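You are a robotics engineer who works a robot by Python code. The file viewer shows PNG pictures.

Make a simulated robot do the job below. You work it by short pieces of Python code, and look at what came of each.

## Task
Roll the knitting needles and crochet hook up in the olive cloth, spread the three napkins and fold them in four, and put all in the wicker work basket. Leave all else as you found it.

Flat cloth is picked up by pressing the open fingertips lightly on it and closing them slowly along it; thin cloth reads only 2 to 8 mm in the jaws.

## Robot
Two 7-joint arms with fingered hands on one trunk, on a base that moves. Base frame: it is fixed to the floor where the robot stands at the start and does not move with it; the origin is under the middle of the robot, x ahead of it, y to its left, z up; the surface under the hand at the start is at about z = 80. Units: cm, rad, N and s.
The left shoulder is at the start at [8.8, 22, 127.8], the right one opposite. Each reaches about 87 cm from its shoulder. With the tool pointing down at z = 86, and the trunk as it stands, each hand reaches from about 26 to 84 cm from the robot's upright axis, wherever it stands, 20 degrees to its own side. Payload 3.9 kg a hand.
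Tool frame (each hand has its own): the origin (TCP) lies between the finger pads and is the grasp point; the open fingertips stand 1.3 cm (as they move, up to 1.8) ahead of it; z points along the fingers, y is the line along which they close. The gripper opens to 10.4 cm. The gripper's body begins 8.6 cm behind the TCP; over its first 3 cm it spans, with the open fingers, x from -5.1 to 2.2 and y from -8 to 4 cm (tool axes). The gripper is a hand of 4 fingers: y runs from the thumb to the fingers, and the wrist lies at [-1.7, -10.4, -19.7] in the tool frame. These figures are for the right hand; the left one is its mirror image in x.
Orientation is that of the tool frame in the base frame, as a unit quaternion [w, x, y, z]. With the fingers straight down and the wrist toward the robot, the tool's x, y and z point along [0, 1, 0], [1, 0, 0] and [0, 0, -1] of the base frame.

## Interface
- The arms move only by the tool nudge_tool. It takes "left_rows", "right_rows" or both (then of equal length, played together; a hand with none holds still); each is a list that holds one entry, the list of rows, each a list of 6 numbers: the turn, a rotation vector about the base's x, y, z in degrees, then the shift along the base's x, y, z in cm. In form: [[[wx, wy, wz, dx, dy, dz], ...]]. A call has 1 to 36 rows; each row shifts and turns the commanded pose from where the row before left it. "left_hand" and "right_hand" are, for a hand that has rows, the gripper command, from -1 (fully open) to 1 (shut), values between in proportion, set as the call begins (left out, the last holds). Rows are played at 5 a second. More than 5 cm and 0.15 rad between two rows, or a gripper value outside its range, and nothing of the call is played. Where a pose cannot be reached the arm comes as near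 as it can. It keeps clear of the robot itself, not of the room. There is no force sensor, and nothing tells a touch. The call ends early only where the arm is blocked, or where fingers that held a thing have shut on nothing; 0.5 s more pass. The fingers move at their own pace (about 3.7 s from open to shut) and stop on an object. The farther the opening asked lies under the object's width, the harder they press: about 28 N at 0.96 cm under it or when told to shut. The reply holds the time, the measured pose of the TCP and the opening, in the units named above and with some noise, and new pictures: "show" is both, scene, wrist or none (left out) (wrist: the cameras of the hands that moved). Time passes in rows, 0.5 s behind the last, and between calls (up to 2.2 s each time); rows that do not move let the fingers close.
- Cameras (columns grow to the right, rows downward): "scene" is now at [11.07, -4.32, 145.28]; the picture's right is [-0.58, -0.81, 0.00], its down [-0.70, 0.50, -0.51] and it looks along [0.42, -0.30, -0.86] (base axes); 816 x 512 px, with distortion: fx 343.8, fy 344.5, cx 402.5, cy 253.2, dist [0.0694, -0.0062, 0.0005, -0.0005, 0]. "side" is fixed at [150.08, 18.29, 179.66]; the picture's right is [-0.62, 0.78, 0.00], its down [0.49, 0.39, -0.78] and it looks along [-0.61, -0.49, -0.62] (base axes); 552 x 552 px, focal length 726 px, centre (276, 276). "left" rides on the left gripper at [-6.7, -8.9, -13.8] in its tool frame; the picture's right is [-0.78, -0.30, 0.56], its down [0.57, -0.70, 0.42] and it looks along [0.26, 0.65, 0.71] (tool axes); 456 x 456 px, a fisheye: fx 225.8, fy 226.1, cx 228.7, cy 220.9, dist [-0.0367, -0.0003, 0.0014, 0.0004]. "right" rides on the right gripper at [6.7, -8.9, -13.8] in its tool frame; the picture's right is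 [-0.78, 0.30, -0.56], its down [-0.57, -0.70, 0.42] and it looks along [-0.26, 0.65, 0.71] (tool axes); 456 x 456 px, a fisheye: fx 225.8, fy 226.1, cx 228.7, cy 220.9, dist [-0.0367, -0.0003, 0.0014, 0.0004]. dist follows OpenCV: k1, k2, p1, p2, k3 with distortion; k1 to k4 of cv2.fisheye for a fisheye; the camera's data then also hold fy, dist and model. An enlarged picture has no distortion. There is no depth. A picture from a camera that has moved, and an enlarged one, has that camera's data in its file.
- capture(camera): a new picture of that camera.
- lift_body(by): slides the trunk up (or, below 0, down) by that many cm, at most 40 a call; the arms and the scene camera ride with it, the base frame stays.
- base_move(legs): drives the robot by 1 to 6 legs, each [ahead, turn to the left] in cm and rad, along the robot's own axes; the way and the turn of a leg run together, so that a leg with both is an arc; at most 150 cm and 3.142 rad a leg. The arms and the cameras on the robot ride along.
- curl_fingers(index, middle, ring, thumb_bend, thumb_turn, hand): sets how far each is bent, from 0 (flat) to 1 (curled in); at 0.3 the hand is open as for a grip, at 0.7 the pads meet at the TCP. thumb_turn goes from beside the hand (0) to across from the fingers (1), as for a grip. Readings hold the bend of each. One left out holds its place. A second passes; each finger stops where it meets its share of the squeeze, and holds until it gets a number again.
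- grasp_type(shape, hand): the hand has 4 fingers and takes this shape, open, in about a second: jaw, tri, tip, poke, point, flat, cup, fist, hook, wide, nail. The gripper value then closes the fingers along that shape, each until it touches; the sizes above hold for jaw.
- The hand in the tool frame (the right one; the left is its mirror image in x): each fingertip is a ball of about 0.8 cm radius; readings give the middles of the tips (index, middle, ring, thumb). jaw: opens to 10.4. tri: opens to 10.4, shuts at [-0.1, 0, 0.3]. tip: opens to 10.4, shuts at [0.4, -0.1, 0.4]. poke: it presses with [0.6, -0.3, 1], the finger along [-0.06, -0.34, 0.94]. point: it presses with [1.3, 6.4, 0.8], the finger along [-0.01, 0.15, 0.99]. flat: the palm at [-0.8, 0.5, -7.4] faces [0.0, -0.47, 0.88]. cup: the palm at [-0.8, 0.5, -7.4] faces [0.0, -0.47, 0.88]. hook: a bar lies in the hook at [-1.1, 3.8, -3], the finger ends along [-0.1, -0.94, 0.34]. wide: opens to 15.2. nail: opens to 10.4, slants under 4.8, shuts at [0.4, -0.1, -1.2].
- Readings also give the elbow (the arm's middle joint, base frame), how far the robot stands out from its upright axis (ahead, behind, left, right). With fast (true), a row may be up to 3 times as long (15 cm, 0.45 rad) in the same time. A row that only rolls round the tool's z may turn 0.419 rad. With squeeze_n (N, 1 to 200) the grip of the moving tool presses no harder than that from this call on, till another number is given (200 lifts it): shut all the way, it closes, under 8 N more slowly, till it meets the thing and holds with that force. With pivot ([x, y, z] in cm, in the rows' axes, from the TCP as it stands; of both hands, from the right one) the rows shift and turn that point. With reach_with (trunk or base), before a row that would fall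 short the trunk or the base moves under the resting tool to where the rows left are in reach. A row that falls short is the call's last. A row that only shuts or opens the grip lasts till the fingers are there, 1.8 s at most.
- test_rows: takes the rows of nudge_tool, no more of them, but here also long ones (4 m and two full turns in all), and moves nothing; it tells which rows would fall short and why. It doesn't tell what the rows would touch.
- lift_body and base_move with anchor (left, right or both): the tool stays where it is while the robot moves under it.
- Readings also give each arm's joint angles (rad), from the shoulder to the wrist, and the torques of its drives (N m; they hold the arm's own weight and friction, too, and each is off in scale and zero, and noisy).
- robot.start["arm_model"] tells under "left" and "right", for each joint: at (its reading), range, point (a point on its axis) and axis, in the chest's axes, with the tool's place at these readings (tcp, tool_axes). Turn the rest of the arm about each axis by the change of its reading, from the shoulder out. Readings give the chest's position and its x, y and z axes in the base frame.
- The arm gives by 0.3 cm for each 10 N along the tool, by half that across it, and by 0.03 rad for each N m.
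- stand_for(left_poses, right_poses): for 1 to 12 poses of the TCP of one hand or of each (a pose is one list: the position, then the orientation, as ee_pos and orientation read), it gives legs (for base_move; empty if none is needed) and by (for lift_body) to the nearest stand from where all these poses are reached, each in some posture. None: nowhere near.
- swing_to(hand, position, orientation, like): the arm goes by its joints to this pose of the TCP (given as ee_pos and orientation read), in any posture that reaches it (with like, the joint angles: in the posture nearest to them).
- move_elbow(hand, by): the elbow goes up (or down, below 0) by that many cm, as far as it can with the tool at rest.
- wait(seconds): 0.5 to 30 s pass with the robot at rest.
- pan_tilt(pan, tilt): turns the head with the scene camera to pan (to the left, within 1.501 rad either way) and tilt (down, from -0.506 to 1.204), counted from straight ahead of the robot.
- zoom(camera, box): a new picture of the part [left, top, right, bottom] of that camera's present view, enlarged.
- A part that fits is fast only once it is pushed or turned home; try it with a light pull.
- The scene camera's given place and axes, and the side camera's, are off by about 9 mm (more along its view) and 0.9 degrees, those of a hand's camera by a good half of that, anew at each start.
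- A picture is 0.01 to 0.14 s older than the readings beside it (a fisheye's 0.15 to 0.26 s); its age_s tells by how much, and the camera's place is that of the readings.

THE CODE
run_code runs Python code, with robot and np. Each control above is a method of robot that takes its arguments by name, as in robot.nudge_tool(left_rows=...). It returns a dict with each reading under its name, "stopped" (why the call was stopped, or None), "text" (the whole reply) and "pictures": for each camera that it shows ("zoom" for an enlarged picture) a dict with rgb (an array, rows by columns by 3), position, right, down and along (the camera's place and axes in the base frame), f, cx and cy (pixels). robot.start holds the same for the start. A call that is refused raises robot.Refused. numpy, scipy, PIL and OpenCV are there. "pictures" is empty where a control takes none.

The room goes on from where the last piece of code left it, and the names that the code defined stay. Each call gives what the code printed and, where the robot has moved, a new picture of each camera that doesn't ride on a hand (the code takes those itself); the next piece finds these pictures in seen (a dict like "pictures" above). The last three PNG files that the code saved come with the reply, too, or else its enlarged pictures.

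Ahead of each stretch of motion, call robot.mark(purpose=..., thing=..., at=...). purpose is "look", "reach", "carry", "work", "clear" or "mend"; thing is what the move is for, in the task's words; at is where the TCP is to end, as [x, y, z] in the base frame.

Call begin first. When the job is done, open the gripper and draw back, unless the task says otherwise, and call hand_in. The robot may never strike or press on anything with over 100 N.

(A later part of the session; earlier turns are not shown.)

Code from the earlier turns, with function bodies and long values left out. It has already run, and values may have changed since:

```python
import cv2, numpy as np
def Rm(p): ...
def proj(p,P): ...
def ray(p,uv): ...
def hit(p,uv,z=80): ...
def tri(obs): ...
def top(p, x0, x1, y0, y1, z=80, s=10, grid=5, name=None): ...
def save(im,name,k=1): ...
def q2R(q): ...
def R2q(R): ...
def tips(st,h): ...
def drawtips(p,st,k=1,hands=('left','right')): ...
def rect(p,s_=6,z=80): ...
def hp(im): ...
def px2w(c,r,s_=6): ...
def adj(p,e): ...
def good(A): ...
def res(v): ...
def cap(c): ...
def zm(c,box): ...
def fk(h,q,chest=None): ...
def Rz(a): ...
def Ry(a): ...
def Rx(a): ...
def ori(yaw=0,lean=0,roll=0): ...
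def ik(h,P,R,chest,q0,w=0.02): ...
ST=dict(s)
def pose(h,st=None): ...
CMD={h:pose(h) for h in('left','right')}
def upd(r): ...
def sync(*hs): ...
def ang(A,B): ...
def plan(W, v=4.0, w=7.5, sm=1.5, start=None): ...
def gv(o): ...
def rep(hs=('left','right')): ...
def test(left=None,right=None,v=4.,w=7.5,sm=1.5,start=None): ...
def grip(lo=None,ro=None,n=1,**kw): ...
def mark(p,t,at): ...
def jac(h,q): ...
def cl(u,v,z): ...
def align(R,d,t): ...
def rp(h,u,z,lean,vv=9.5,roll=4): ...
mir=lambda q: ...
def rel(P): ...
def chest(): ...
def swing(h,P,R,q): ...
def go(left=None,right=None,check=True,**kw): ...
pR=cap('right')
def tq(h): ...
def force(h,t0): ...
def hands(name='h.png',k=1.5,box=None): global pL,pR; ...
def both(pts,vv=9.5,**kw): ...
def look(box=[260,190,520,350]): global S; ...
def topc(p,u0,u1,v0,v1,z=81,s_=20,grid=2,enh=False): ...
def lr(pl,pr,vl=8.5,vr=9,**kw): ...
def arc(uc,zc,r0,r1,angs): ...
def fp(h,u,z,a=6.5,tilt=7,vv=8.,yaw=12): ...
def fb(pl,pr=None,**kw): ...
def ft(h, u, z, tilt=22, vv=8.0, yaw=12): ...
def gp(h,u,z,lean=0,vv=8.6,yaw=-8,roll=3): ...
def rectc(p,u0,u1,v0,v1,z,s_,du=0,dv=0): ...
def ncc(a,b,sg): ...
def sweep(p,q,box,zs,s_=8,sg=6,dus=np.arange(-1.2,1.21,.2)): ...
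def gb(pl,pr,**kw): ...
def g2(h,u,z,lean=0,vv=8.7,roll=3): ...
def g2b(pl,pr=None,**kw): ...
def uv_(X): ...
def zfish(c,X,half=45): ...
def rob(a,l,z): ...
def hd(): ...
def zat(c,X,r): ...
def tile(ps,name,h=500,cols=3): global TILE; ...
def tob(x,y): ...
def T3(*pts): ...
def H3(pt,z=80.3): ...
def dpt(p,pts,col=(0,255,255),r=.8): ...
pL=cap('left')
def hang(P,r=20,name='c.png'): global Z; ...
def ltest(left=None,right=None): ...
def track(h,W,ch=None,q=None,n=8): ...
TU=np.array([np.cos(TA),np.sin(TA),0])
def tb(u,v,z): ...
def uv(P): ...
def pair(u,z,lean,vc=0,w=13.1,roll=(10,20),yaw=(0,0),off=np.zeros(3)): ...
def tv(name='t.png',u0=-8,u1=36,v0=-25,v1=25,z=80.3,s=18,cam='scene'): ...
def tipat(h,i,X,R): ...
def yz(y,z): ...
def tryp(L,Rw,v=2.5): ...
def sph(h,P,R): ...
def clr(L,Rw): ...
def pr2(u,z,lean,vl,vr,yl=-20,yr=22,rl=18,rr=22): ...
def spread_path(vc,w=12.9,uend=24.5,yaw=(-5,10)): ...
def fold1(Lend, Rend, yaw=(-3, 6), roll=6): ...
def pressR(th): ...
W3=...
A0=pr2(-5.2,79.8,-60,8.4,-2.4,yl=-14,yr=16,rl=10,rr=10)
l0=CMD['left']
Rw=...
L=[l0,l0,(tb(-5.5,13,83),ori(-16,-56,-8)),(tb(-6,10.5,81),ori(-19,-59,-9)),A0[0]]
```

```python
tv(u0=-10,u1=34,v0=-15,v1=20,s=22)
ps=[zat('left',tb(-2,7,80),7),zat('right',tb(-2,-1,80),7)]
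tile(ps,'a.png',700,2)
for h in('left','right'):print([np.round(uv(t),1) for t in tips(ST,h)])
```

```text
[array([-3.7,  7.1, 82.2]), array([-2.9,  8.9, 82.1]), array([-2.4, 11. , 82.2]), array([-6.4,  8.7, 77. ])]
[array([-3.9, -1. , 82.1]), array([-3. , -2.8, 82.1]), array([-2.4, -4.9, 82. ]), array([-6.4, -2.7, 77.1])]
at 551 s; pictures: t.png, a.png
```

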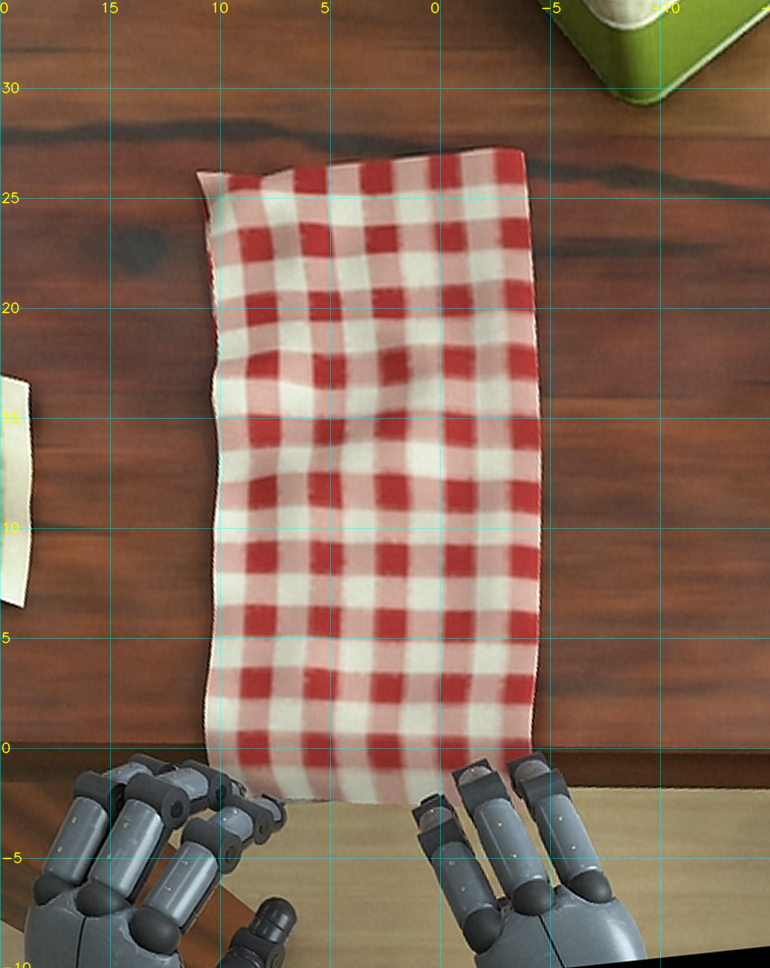

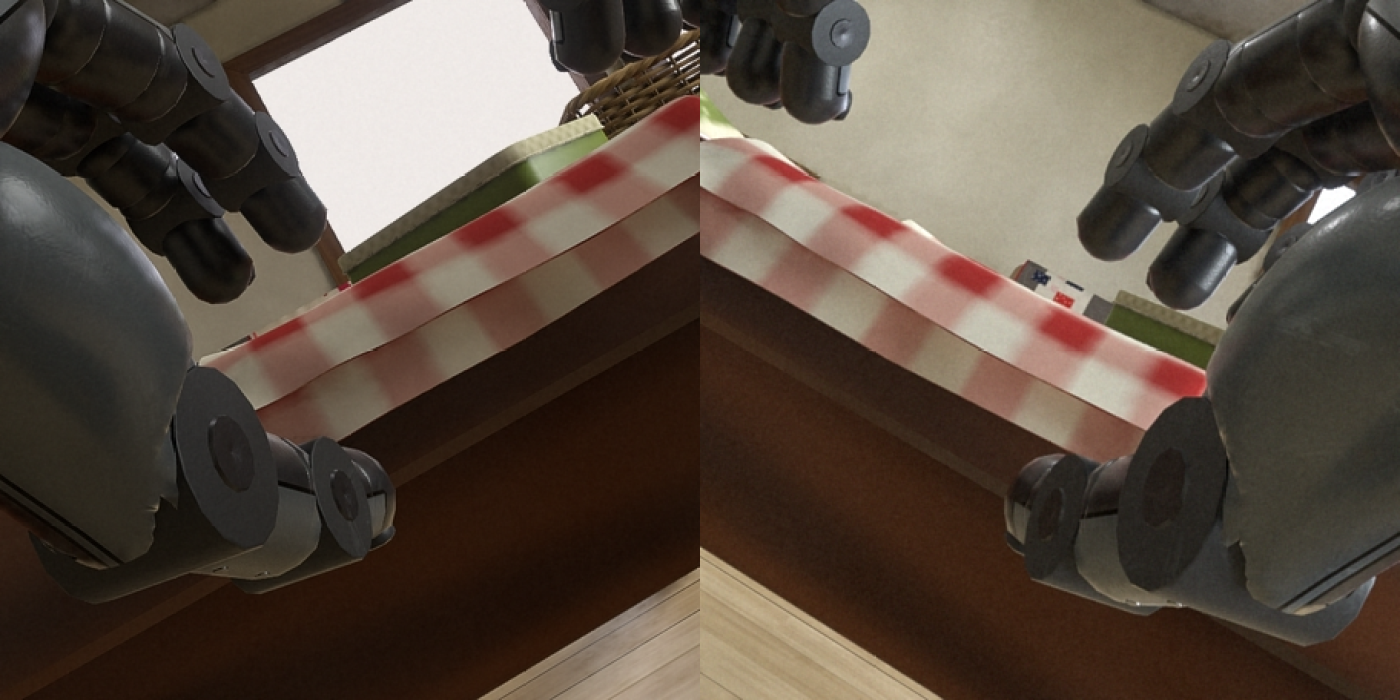

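```python
for a in [((487,225),(968,275)),((517,270),(940,325)),((548,325),(912,378))]:
    X,e=T3(*a);print(uv(X),e)
```

```text
[ 0.91  2.15 80.18] [0.35, 0.35]
[ 0.69  2.1  78.74] [0.39, 0.39]
[ 0.83  2.08 77.18] [0.35, 0.35]
at 551 s; pictures: none, as the robot has not moved
```

```python
def hitu(o,u):
    p,px=o;d=ray(p,px);t=(u-uv(p['position'])[0])/(d@TU);return uv(p['position']+t*d)
for px in [(517,270),(548,325),(340,432),(940,325),(912,378),(1080,452)]:
    print(px,hitu(tob(*px),-1.8),hitu(tob(*px),-.8))
print(uv(ps[0]['position']),uv(ps[1]['position']))
tile([dpt(p,list(tips(ST,h))+[tb(0,v,80.2) for v in range(-6,14,2)],r=.8) for p,h in zip(ps,('left','right'))],'a.png',700,2)
```

```text
(517, 270) [-1.8   2.81 79.15] [-0.8   2.54 79.14]
(548, 325) [-1.8   2.83 77.72] [-0.8   2.56 77.65]
(340, 432) [-1.8   8.2  77.88] [-0.8   8.18 77.81]
(940, 325) [-1.8   1.51 78.49] [-0.8   1.73 78.43]
(912, 378) [-1.8   1.47 77.14] [-0.8   1.7  77.02]
(1080, 452) [-1.8  -2.73 77.53] [-0.8  -2.72 77.43]
[-23.38   8.59  79.31] [-21.95  -3.    79.6 ]
at 551 s; pictures: a.png
```

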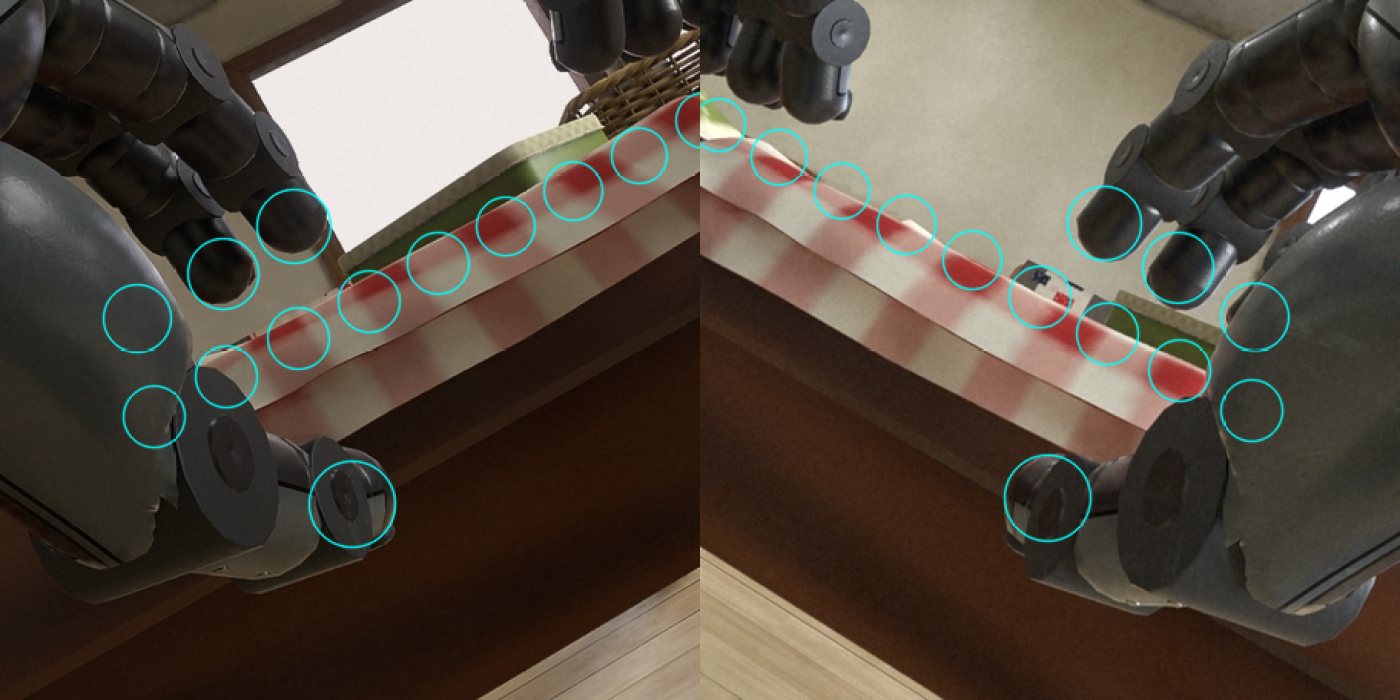

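```python
pl,pr_=ps
ps2=[zat('scene',tb(-1,3,79),6),zat('left',tb(-1,-3,79),6),zat('right',tb(-1,9,79),6)]
tile(ps2,'a.png',650,2)
print(uv(ps2[0]['position']))
```

```text
[-29.87 -18.99 143.94]
at 551 s; pictures: a.png
```

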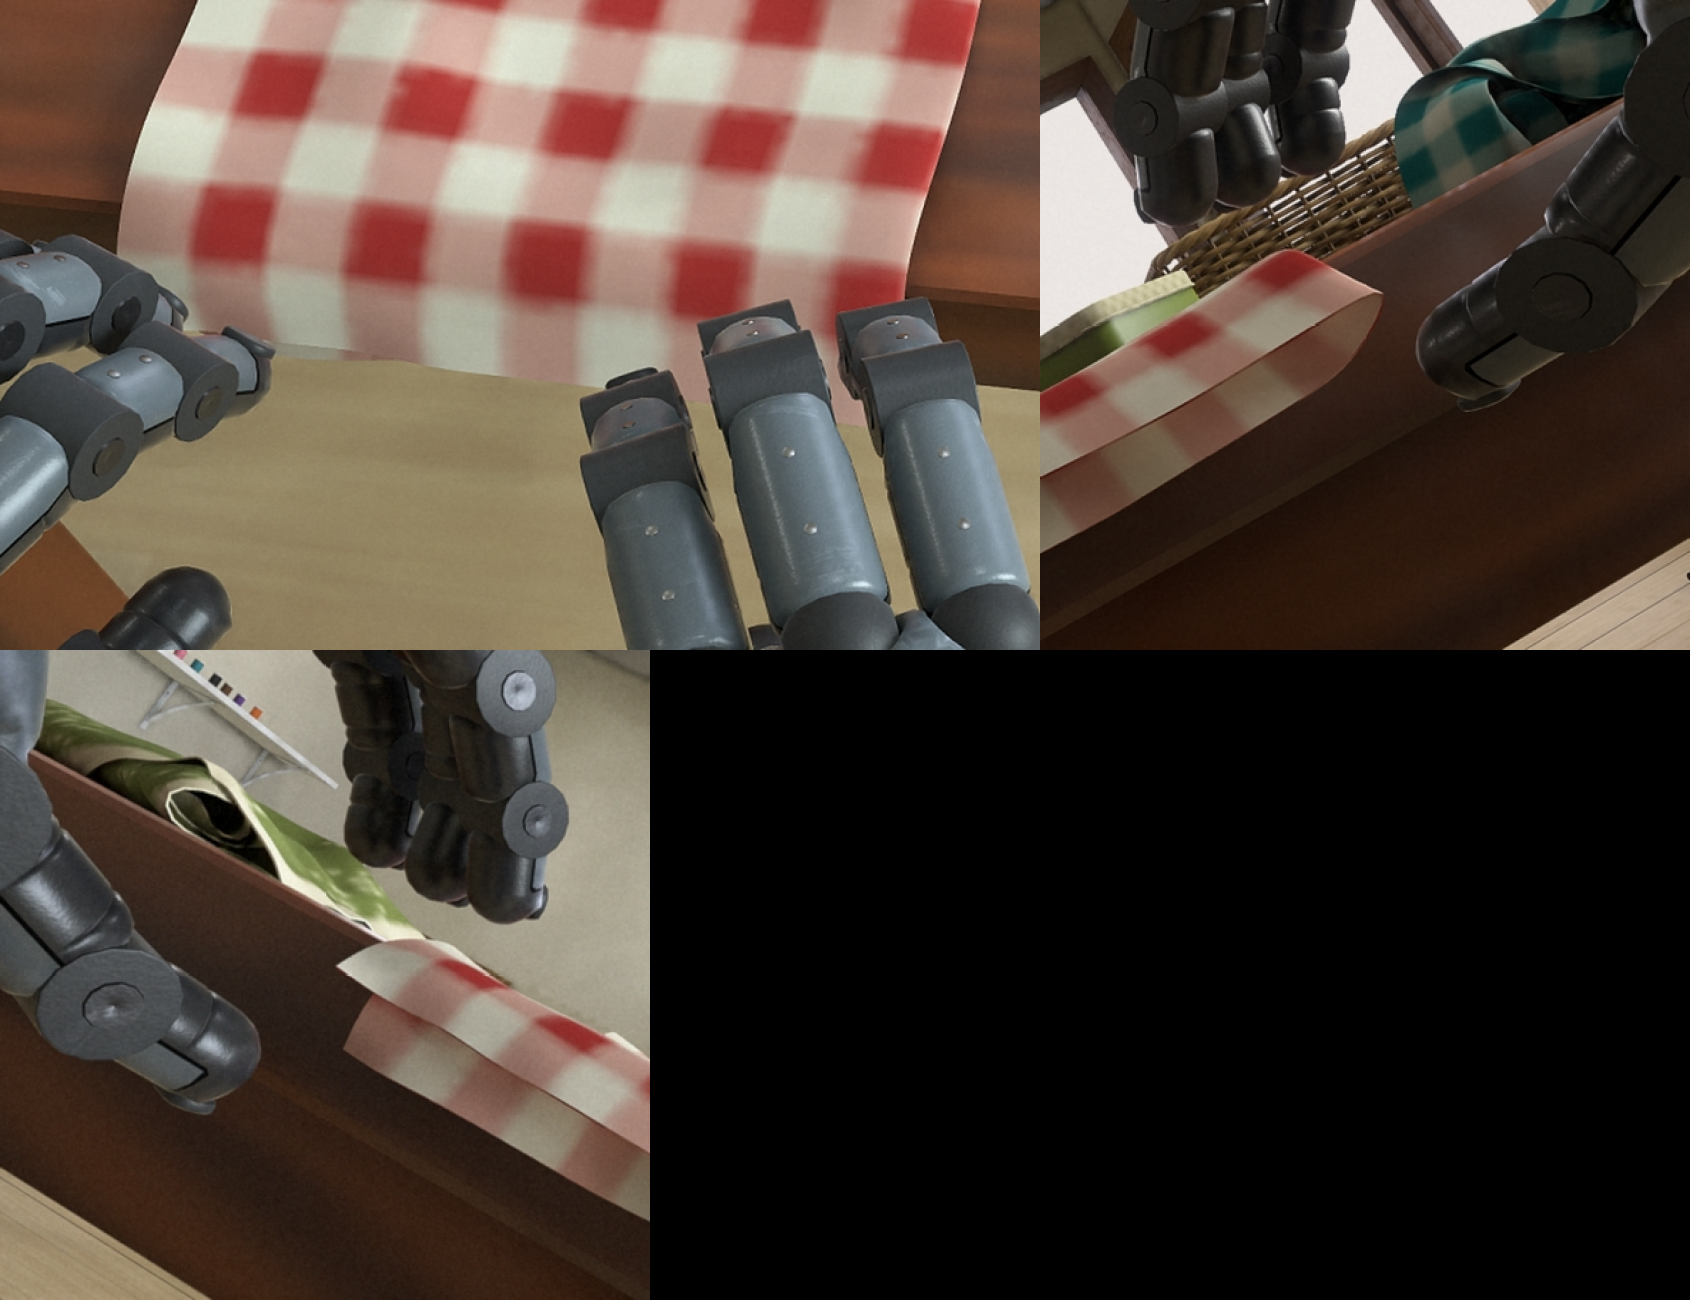

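```python
def sc(u,z,lean=-60,vl=8.6,vr=-2.2): return pr2(u,z,lean,vl,vr,yl=-14,yr=16,rl=10,rr=10)
A=[sc(-3.2,79.3),sc(0.35,79.35)]
go(left=[a for a,b in A],right=[b for a,b in A],lo=5.3,ro=5.2,v=[1.5,1.3])
for h in('left','right'):print([np.round(uv(t),2) for t in tips(ST,h)])
ps2=[zat('left',tb(-1,-2,78.5),5),zat('right',tb(-1,9,78.5),5),zat('left',tb(-1,8,78.5),5),zat('right',tb(-1,-2,78.5),5)]
tile(ps2,'a.png',550,2)
```

```text
left [26.72  0.54 79.41] err [0.08 0.04 0.06] 0.3 gap 5.13 lowtip 75.49 q [-0.39  0.52 -0.36  1.4   0.1   0.85  0.35] elb [-18.61  12.49 102.29]
right [ 25.37 -10.29  79.46] err [-0.02 -0.06  0.11] 0.4 gap 5.04 lowtip 75.72 q [ 0.7   0.02 -2.03  0.9  -1.05 -1.41  2.58] elb [  2.4  -43.9  103.42]
[array([ 1.99,  7.18, 82.2 ]), array([ 2.77,  9.14, 82.11]), array([ 3.45, 11.19, 82.08]), array([-1.05,  8.84, 76.29])]
[array([ 1.84, -0.79, 82.2 ]), array([ 2.73, -2.66, 82.12]), array([ 3.43, -4.61, 82.08]), array([-1.07, -2.63, 76.52])]
at 552 s; pictures: scene, side, a.png
```

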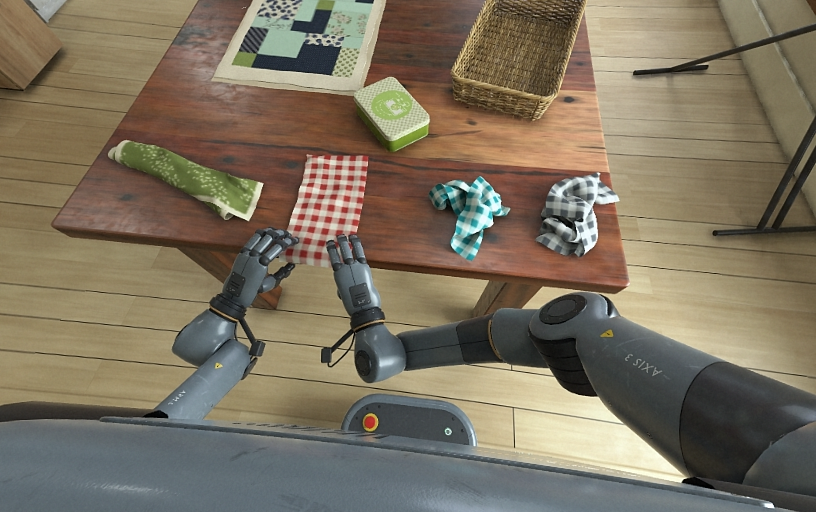

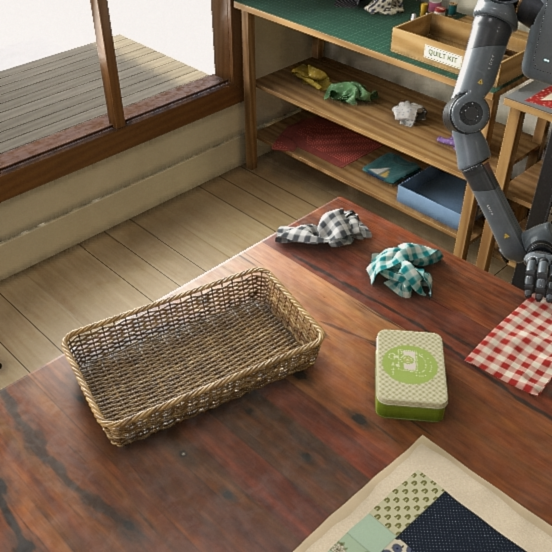

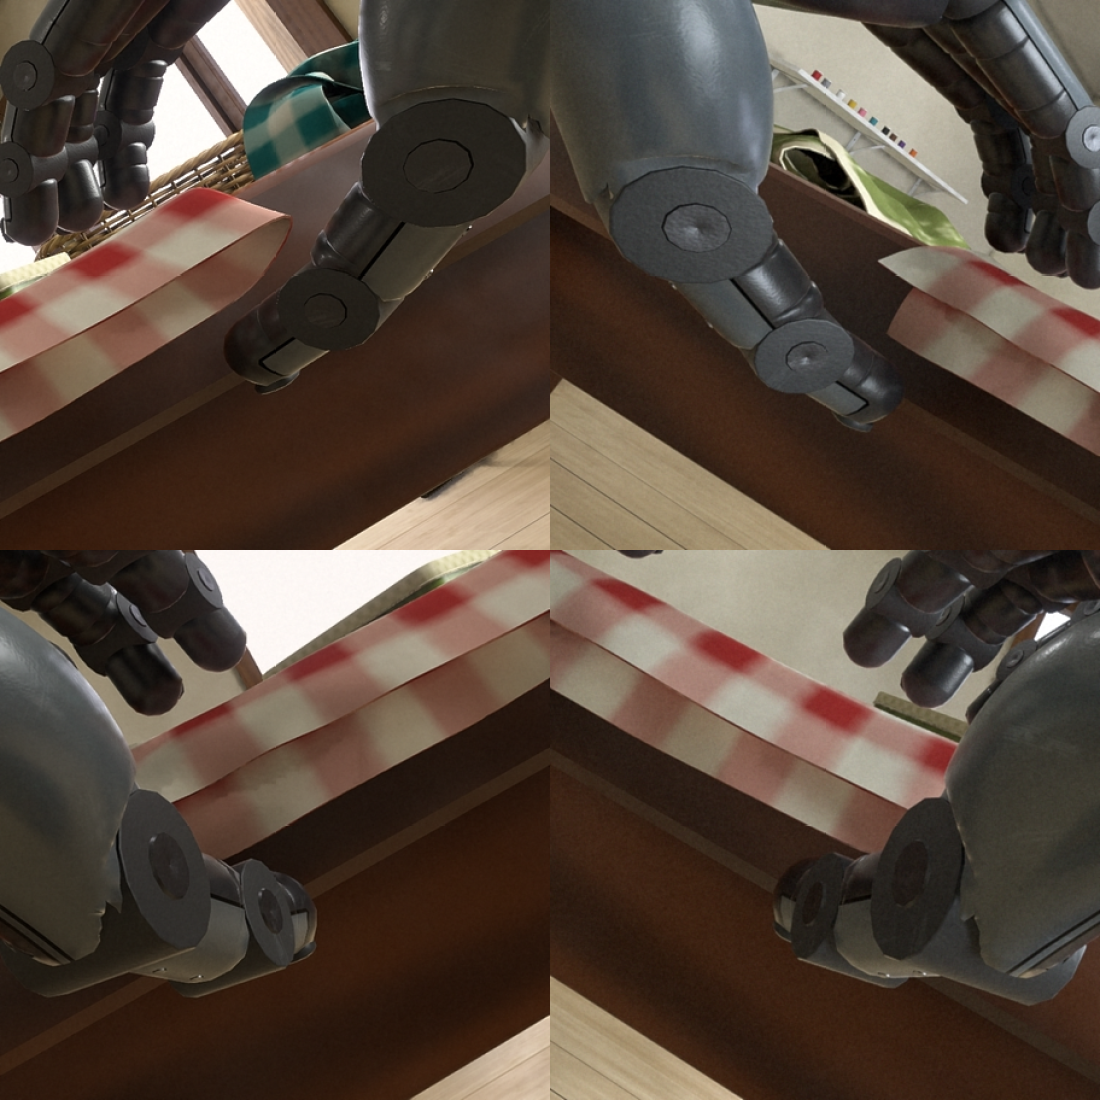

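```python
A=[sc(-0.7,81.3)]
mark('work','red napkin short end',A[0][1][0])
go(left=[a for a,b in A],right=[b for a,b in A],lo=0,ro=0,v=.26,post=1,squeeze_n=12)
for h in('left','right'):print([np.round(uv(t),2) for t in tips(ST,h)])
ps2=[zat('left',tb(-1,-2,80.5),5),zat('right',tb(-1,9,80.5),5),zat('left',tb(-1,7,80.5),5),zat('right',tb(-1,-1,80.5),5)]
tile(ps2,'a.png',550,2);tv(u0=-10,u1=34,v0=-15,v1=20,s=18)
```

```text
left [25.59  0.52 81.33] err [-0.   -0.1   0.03] 0.3 gap 0.27 lowtip 80.43 q [-0.46  0.54 -0.33  1.5   0.09  0.81  0.35] elb [-20.4   12.99 103.22]
right [ 24.3  -10.11  81.38] err [-0.05 -0.01  0.08] 0.6 gap 0.0 lowtip 79.99 q [ 0.71  0.07 -2.    1.03 -1.06 -1.44  2.51] elb [  3.1  -45.19 103.79]
[array([-0.03,  7.45, 82.37]), array([ 0.83,  9.21, 82.44]), array([ 1.07, 11.05, 82.07]), array([-0.58,  8.44, 81.23])]
[array([-0.12, -1.19, 82.04]), array([ 0.54, -2.88, 82.12]), array([ 0.89, -4.74, 81.86]), array([-0.72, -2.06, 80.79])]
at 558 s; pictures: scene, side, a.png, t.png
```

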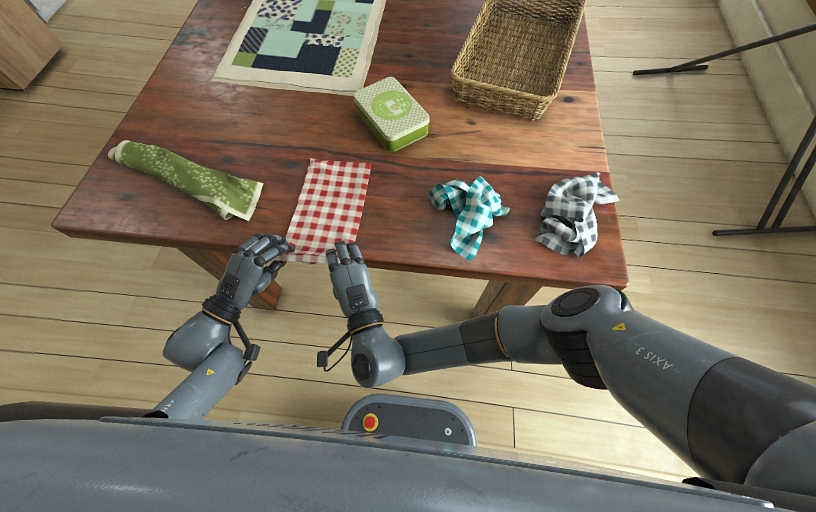

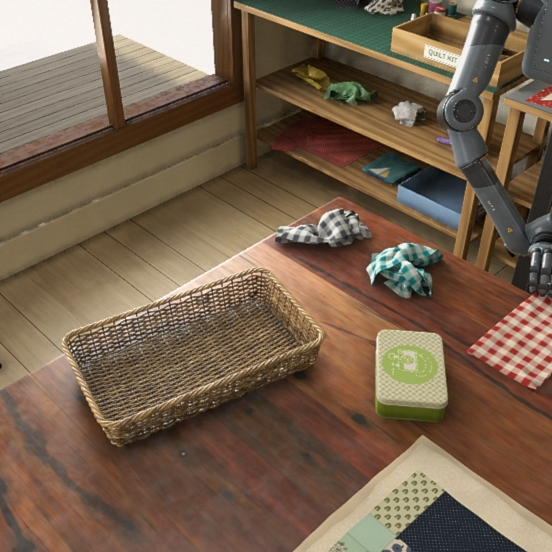

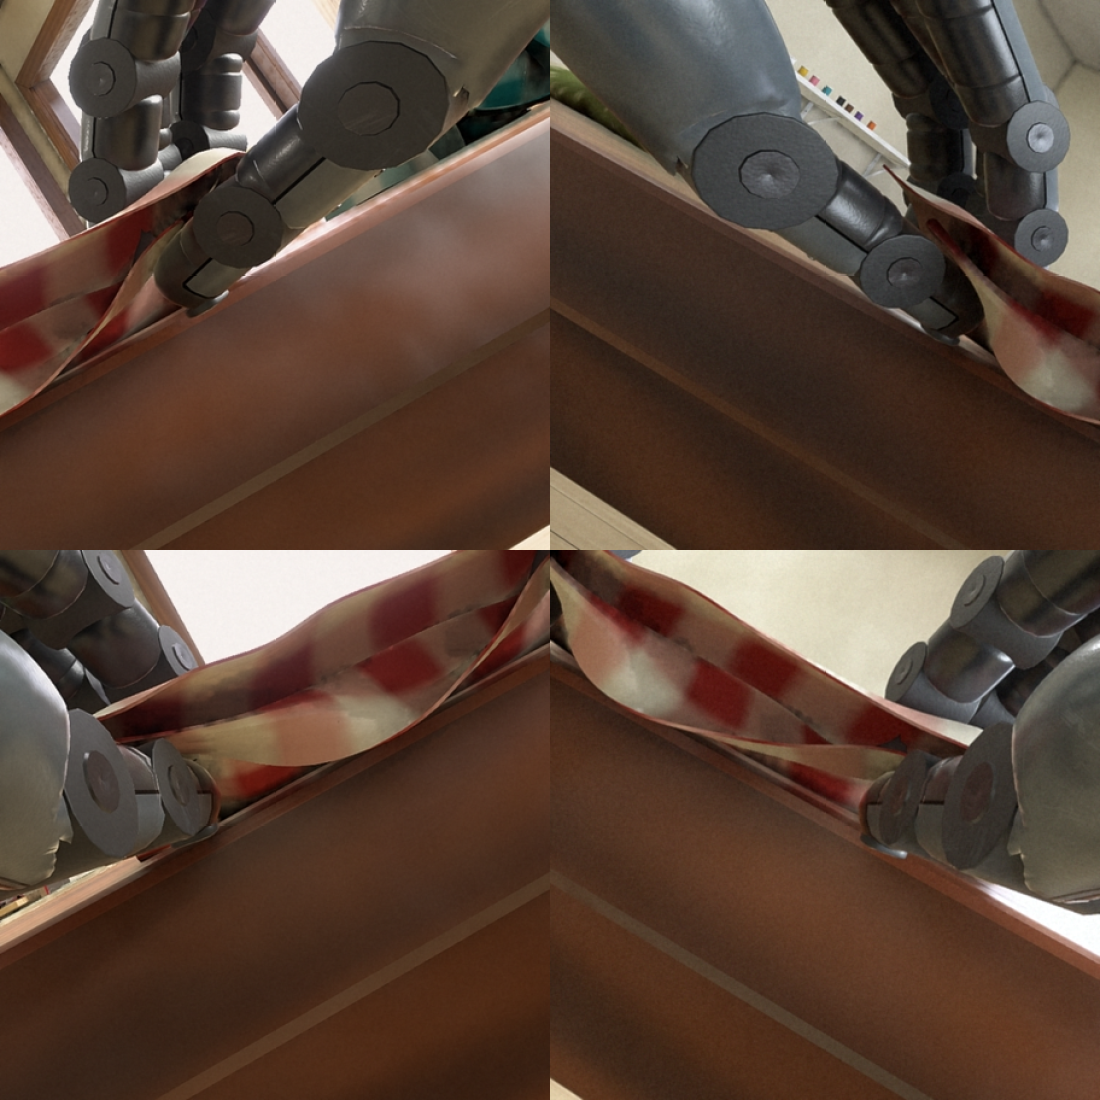

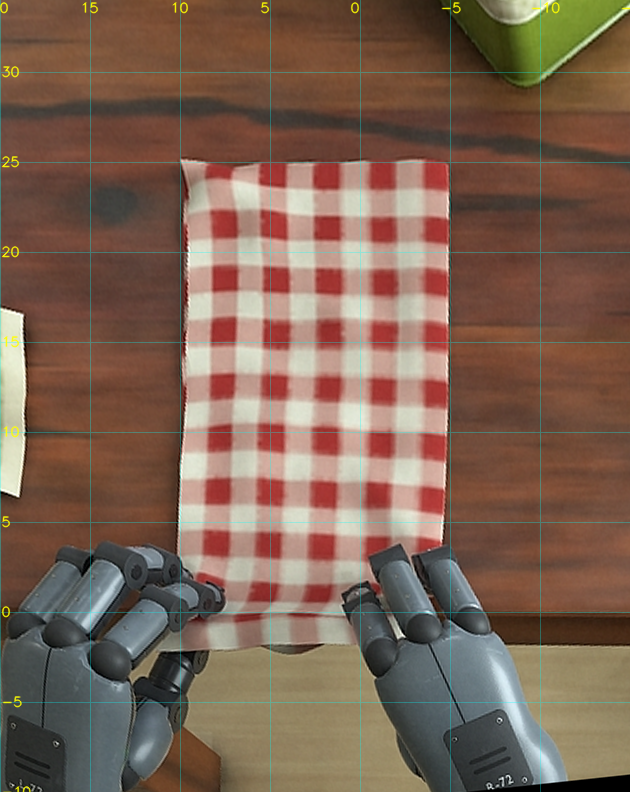

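```python
def p2(u,z,lean,y,r,vl=8.4,vr=-2.4): return pr2(u,z,lean,vl,vr,yl=-y,yr=y+2,rl=r,rr=r)
A=[p2(-2.5,85,-45,13,13),p2(-5.3,90.6,-20,10,18)]
L=[a for a,b in A];Rw=[b for a,b in A];print(clr(L,Rw))
mark('work','red napkin',Rw[-1][0])
go(left=L,right=Rw,v=1.8,w=5.5)
```

```text
[7.7, 7.1]
left [21.    0.82 90.65] err [-0.   -0.13  0.05] 0.4 gap 0.27 lowtip 89.3 q [-0.79  1.17 -0.14  2.27  0.2  -0.06  0.91] elb [-21.3   24.91 119.  ]
right [19.66 -9.73 90.75] err [-0.1   0.04  0.15] 0.5 gap 0.0 lowtip 89.43 q [ 0.82  0.38 -1.71  1.93 -0.36 -1.3   2.  ] elb [  6.2  -53.42 107.89]
at 560 s; pictures: scene, side
```

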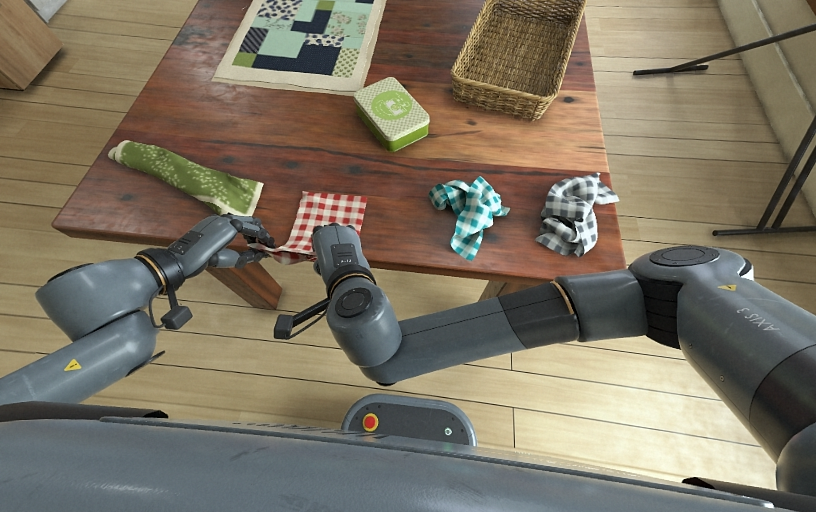

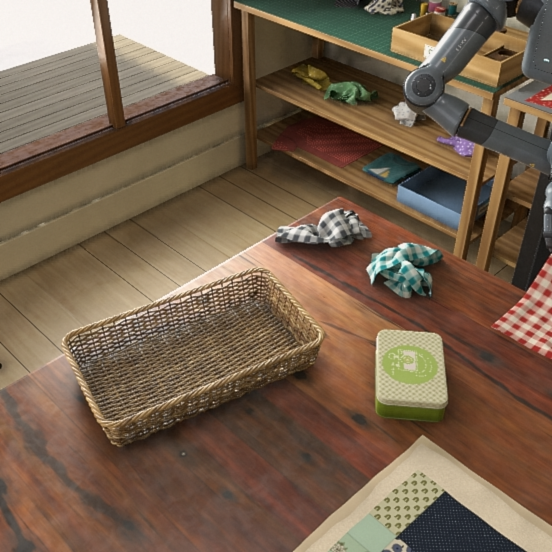

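```python
tv(u0=-10,u1=26,v0=-15,v1=20,s=20);hands()
ps2=[zat('side',tb(5,-2,84),14)];tile(ps2,'a.png',550,2)
```

```text
at 560 s; pictures: t.png, h.png, a.png
```

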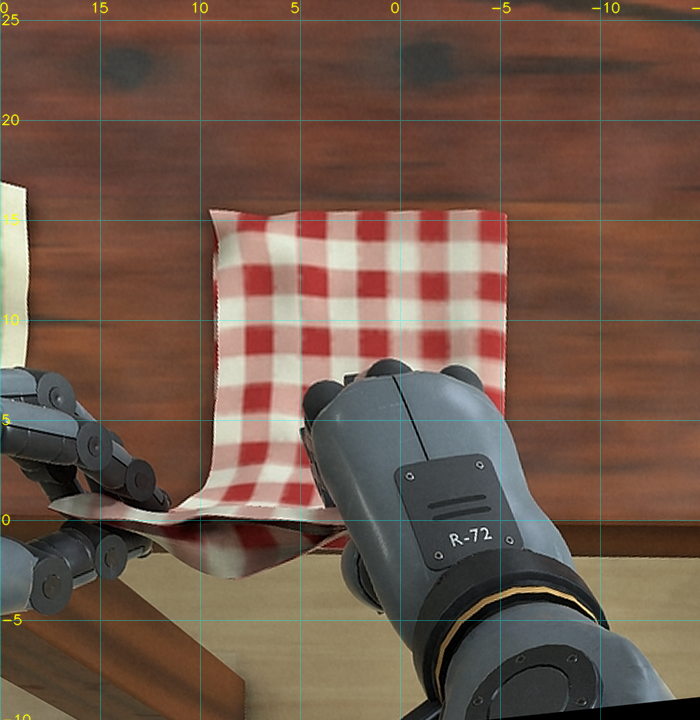

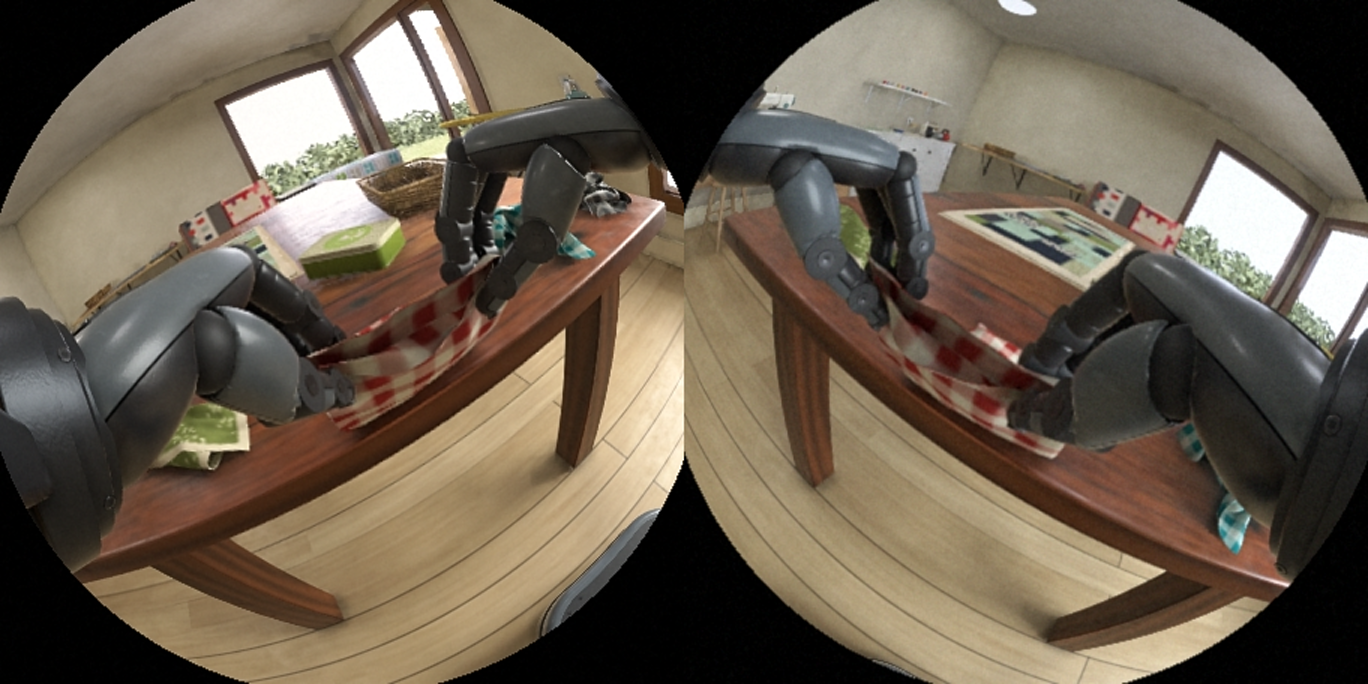

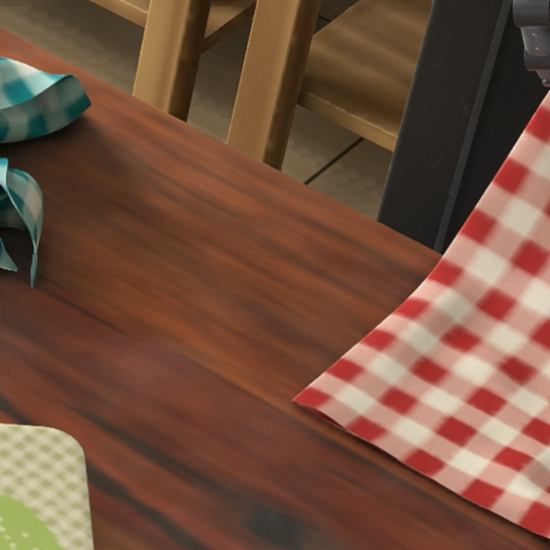

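```python
A=[p2(-6.8,92.8,-18,10,18),p2(-2,94,2,6,20,8.1,-2.7),p2(3.5,92.2,22,2,20,7.8,-3.0),p2(7.2,88.2,38,-2,20,7.6,-3.2),p2(8.4,84.8,48,-4,19,7.5,-3.3)]
L=[a for a,b in A];Rw=[b for a,b in A];print(clr(L,Rw))
test(left=L,right=Rw,v=[1.5,2.2,2.2,2,1.5],w=7)
```

```text
[7.0, 5.0, 3.2, 3.0, 3.0]
15 every row is in reach
left fingertips at the last pose, as now bent (base frame): [[35.3, -2.5, 83.8], [35.2, -0.6, 83.3], [34.5, 1.3, 83.6], [34.4, -1.6, 84.8]]
right fingertips at the last pose, as now bent (base frame): [[33.8, -11.5, 84.0], [33.3, -13.3, 83.6], [32.7, -15.2, 83.6], [32.7, -12.2, 85.1]]
at 560 s; pictures: scene, side
```

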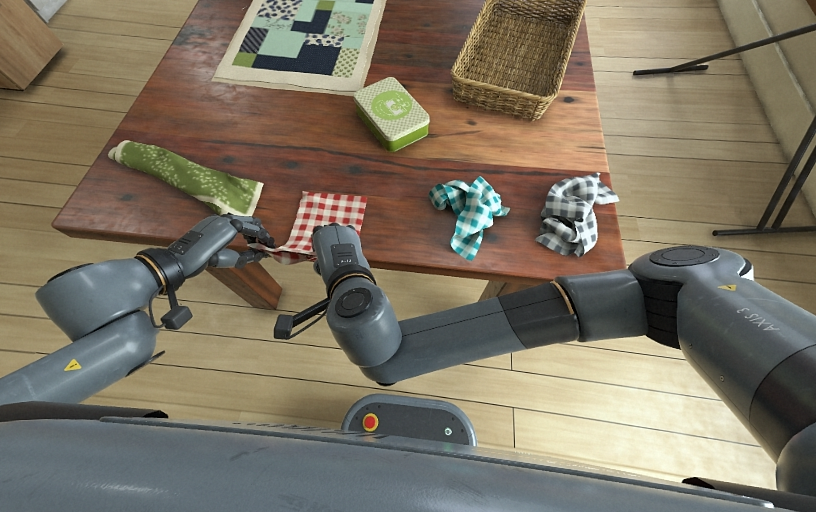

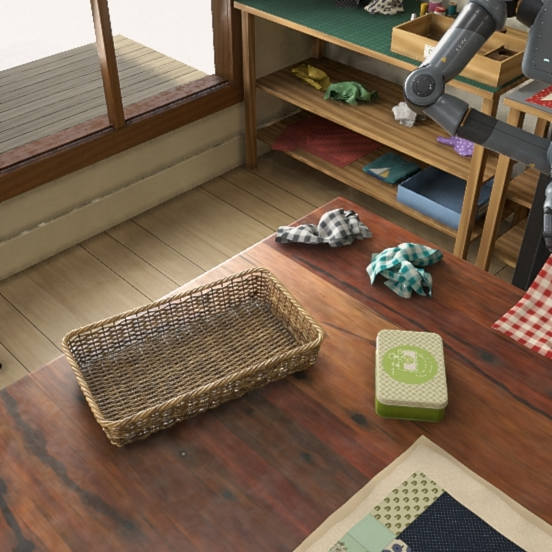

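```python
def p2(u,z,lean,y,r,vl=8.4,vr=-2.4): return pr2(u,z,lean,vl,vr,yl=-y,yr=y,rl=r,rr=r)
A=[p2(-6.8,92.8,-18,8,19),p2(-2,94,2,3,21,8.1,-2.7),p2(3.5,92.2,22,0,22,7.8,-3.0),p2(7.2,88.2,38,0,22,7.6,-3.2),p2(8.4,84.8,48,0,22,7.5,-3.3)]
L=[a for a,b in A];Rw=[b for a,b in A];print(clr(L,Rw))
mark('work','red napkin',Rw[-1][0])
go(left=L,right=Rw,v=[1.5,2.2,2.2,2,1.5],w=7)
```

```text
[6.1, 4.4, 4.0, 4.0, 4.0]
left [34.49 -1.9  84.95] err [-0.02 -0.38  0.15] 0.6 gap 0.24 lowtip 82.43 q [ 0.68  0.94 -0.85  1.36  1.52 -1.38  0.63] elb [  9.2  16.4 114.6]
right [ 33.14 -12.    84.98] err [-0.13  0.24  0.18] 0.8 gap 0.0 lowtip 82.8 q [ 1.02  0.03 -1.04  0.92  1.22 -1.27  1.2 ] elb [ 10.6  -42.4  112.18]
at 564 s; pictures: scene, side
```

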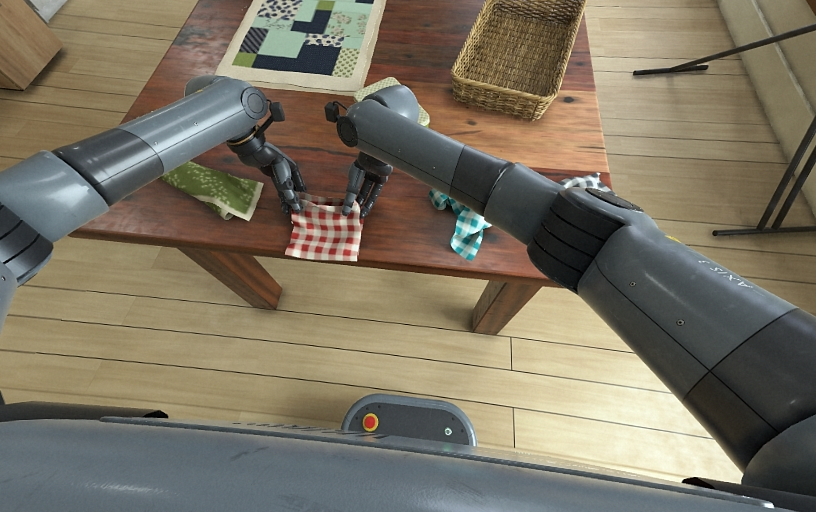

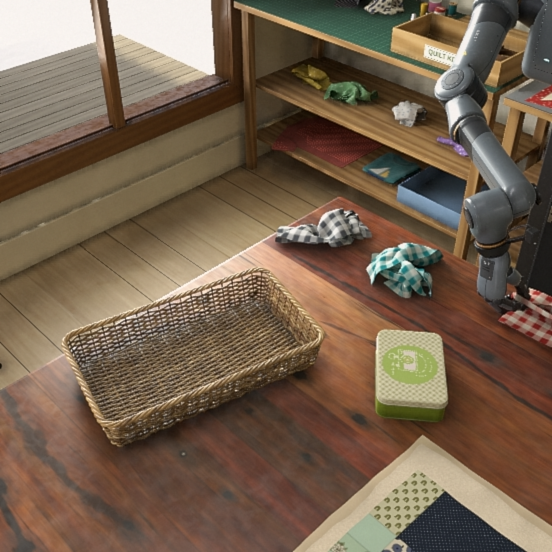

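```python
tv(u0=-10,u1=26,v0=-15,v1=20,s=20);hands()
ps2=[zat('side',tb(7,-2,83),12)];tile(ps2,'a.png',550,2)
```

```text
at 564 s; pictures: t.png, h.png, a.png
```

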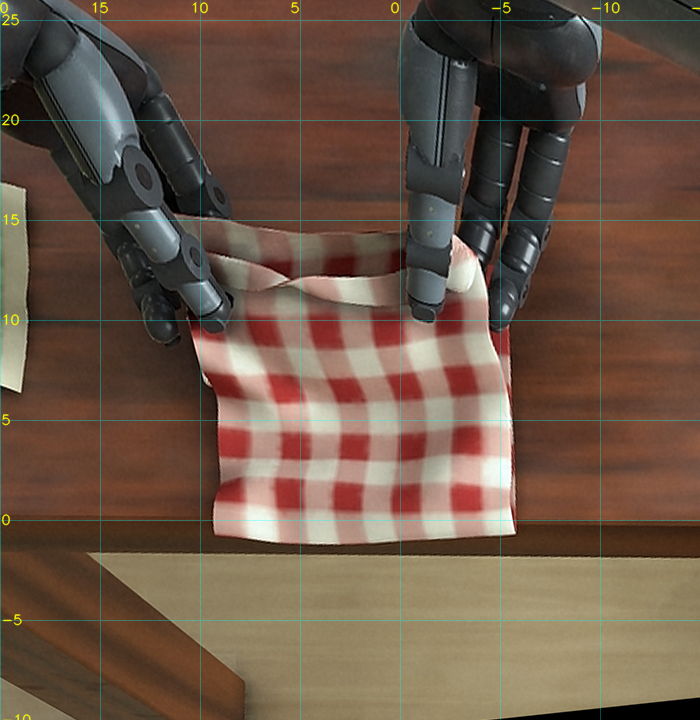

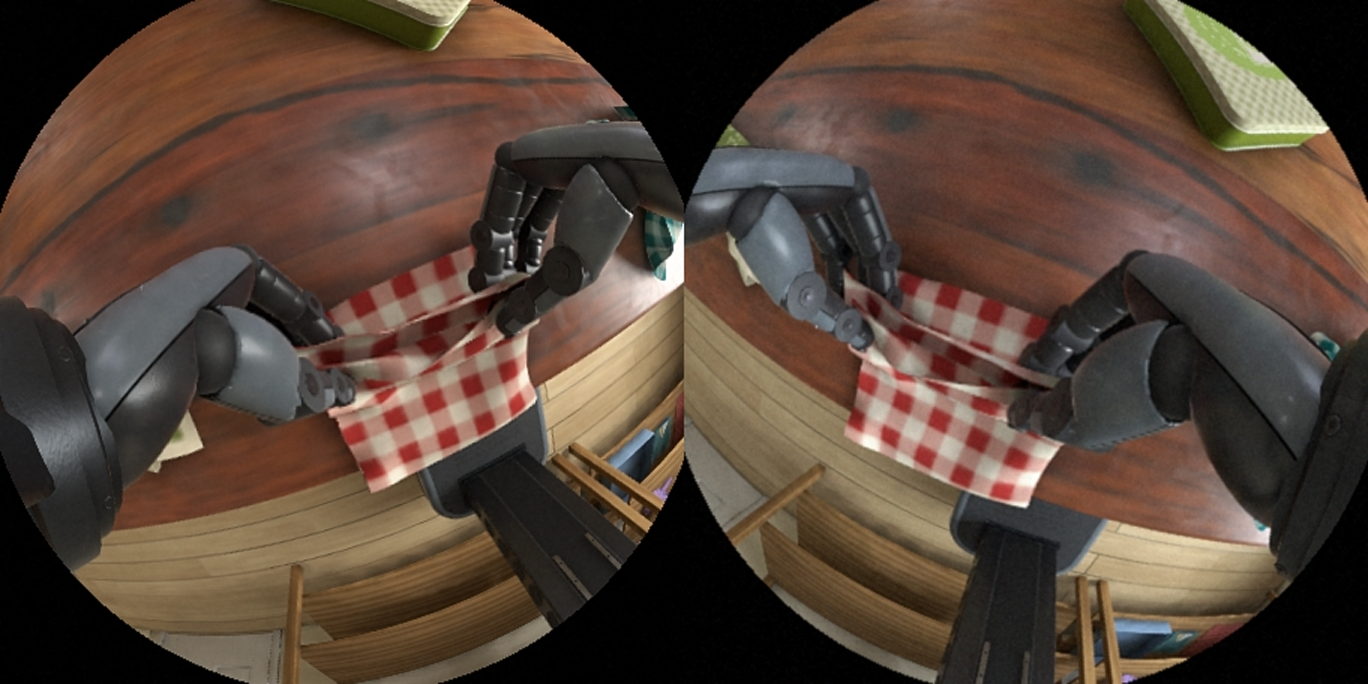

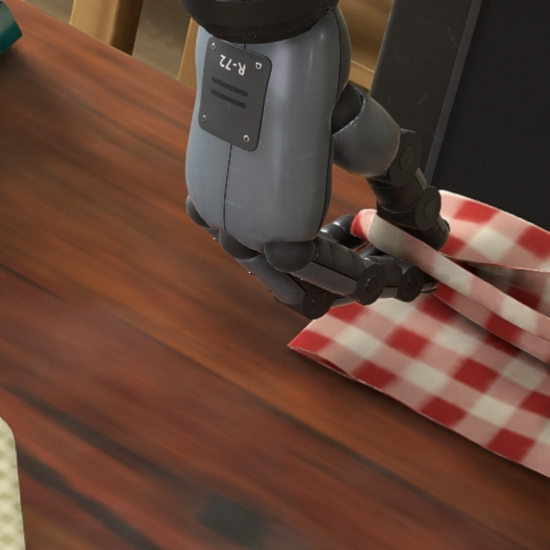

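```python
p,px=tob(288,347);print(uv(hit(p,px,80.6)))
print(uv(hit(pL,(467/1.5,250/1.5),80.6)),uv(hit(pL,(335/1.5,305/1.5),80.6)),uv(hit(pR,((905-684)/1.5,272/1.5),80.6)),uv(hit(pR,((1045-684)/1.5,318/1.5),80.6)))
A=[p2(8.7,83.9,60,0,21,7.1,-3.2),p2(14,84.4,60,0,21,7.6,-3.7),p2(16,88,45,0,21,8.5,-5)]
L=[a for a,b in A];Rw=[b for a,b in A];print(clr(L,Rw))
test(left=L,right=Rw,v=1.5,w=5)
for h,(P,R) in(('left',L[0]),('right',Rw[0])):
    s=1 if h=='right' else -1
    print([round((P+R@np.array([s*x,y,z]))[2],1) for x,y,z in[(-3.5,2,0),(-3.8,4.2,-2),(-3.8,5.2,-4.5),(-4.5,4.5,-8),(-5.1,2,-11)]])
```

```text
[12.82 -5.35 80.6 ]
[12.78 -4.45 80.6 ] [12.57  5.53 80.6 ] [11.65  7.33 80.6 ] [12.19 -2.16 80.6 ]
[3.0, 4.0, 6.2]
11 left hand would fall short: row 7 (row 7: the arm is stretched; short by 1.5 cm and 0.017 rad; another posture of the arm reaches the last pose; with reach_with the robot looks for a place from which the rows are in reach)
right hand would fall short: row 3, 4, 5, 6, 7 (row 3: the arm is stretched; short by 0.3 cm and 0.052 rad; the last pose is in reach with the trunk moved by -5.0 cm; with reach_with the robot looks for a place from which the rows are in reach)
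left fingertips at the last pose, as now bent (base frame): [[43.1, -2.4, 87.0], [43.0, -0.6, 86.5], [42.4, 1.4, 86.7], [42.2, -1.5, 87.9]]
right fingertips at the last pose, as now bent (base frame): [[41.3, -14.0, 87.2], [40.8, -15.8, 86.8], [40.2, -17.7, 86.7], [40.1, -14.7, 88.2]]
[np.float64(81.5), np.float64(80.5), np.float64(80.8), np.float64(82.9), np.float64(86.4)]
[np.float64(81.5), np.float64(80.5), np.float64(80.8), np.float64(82.9), np.float64(86.4)]
at 564 s; pictures: scene, side
```

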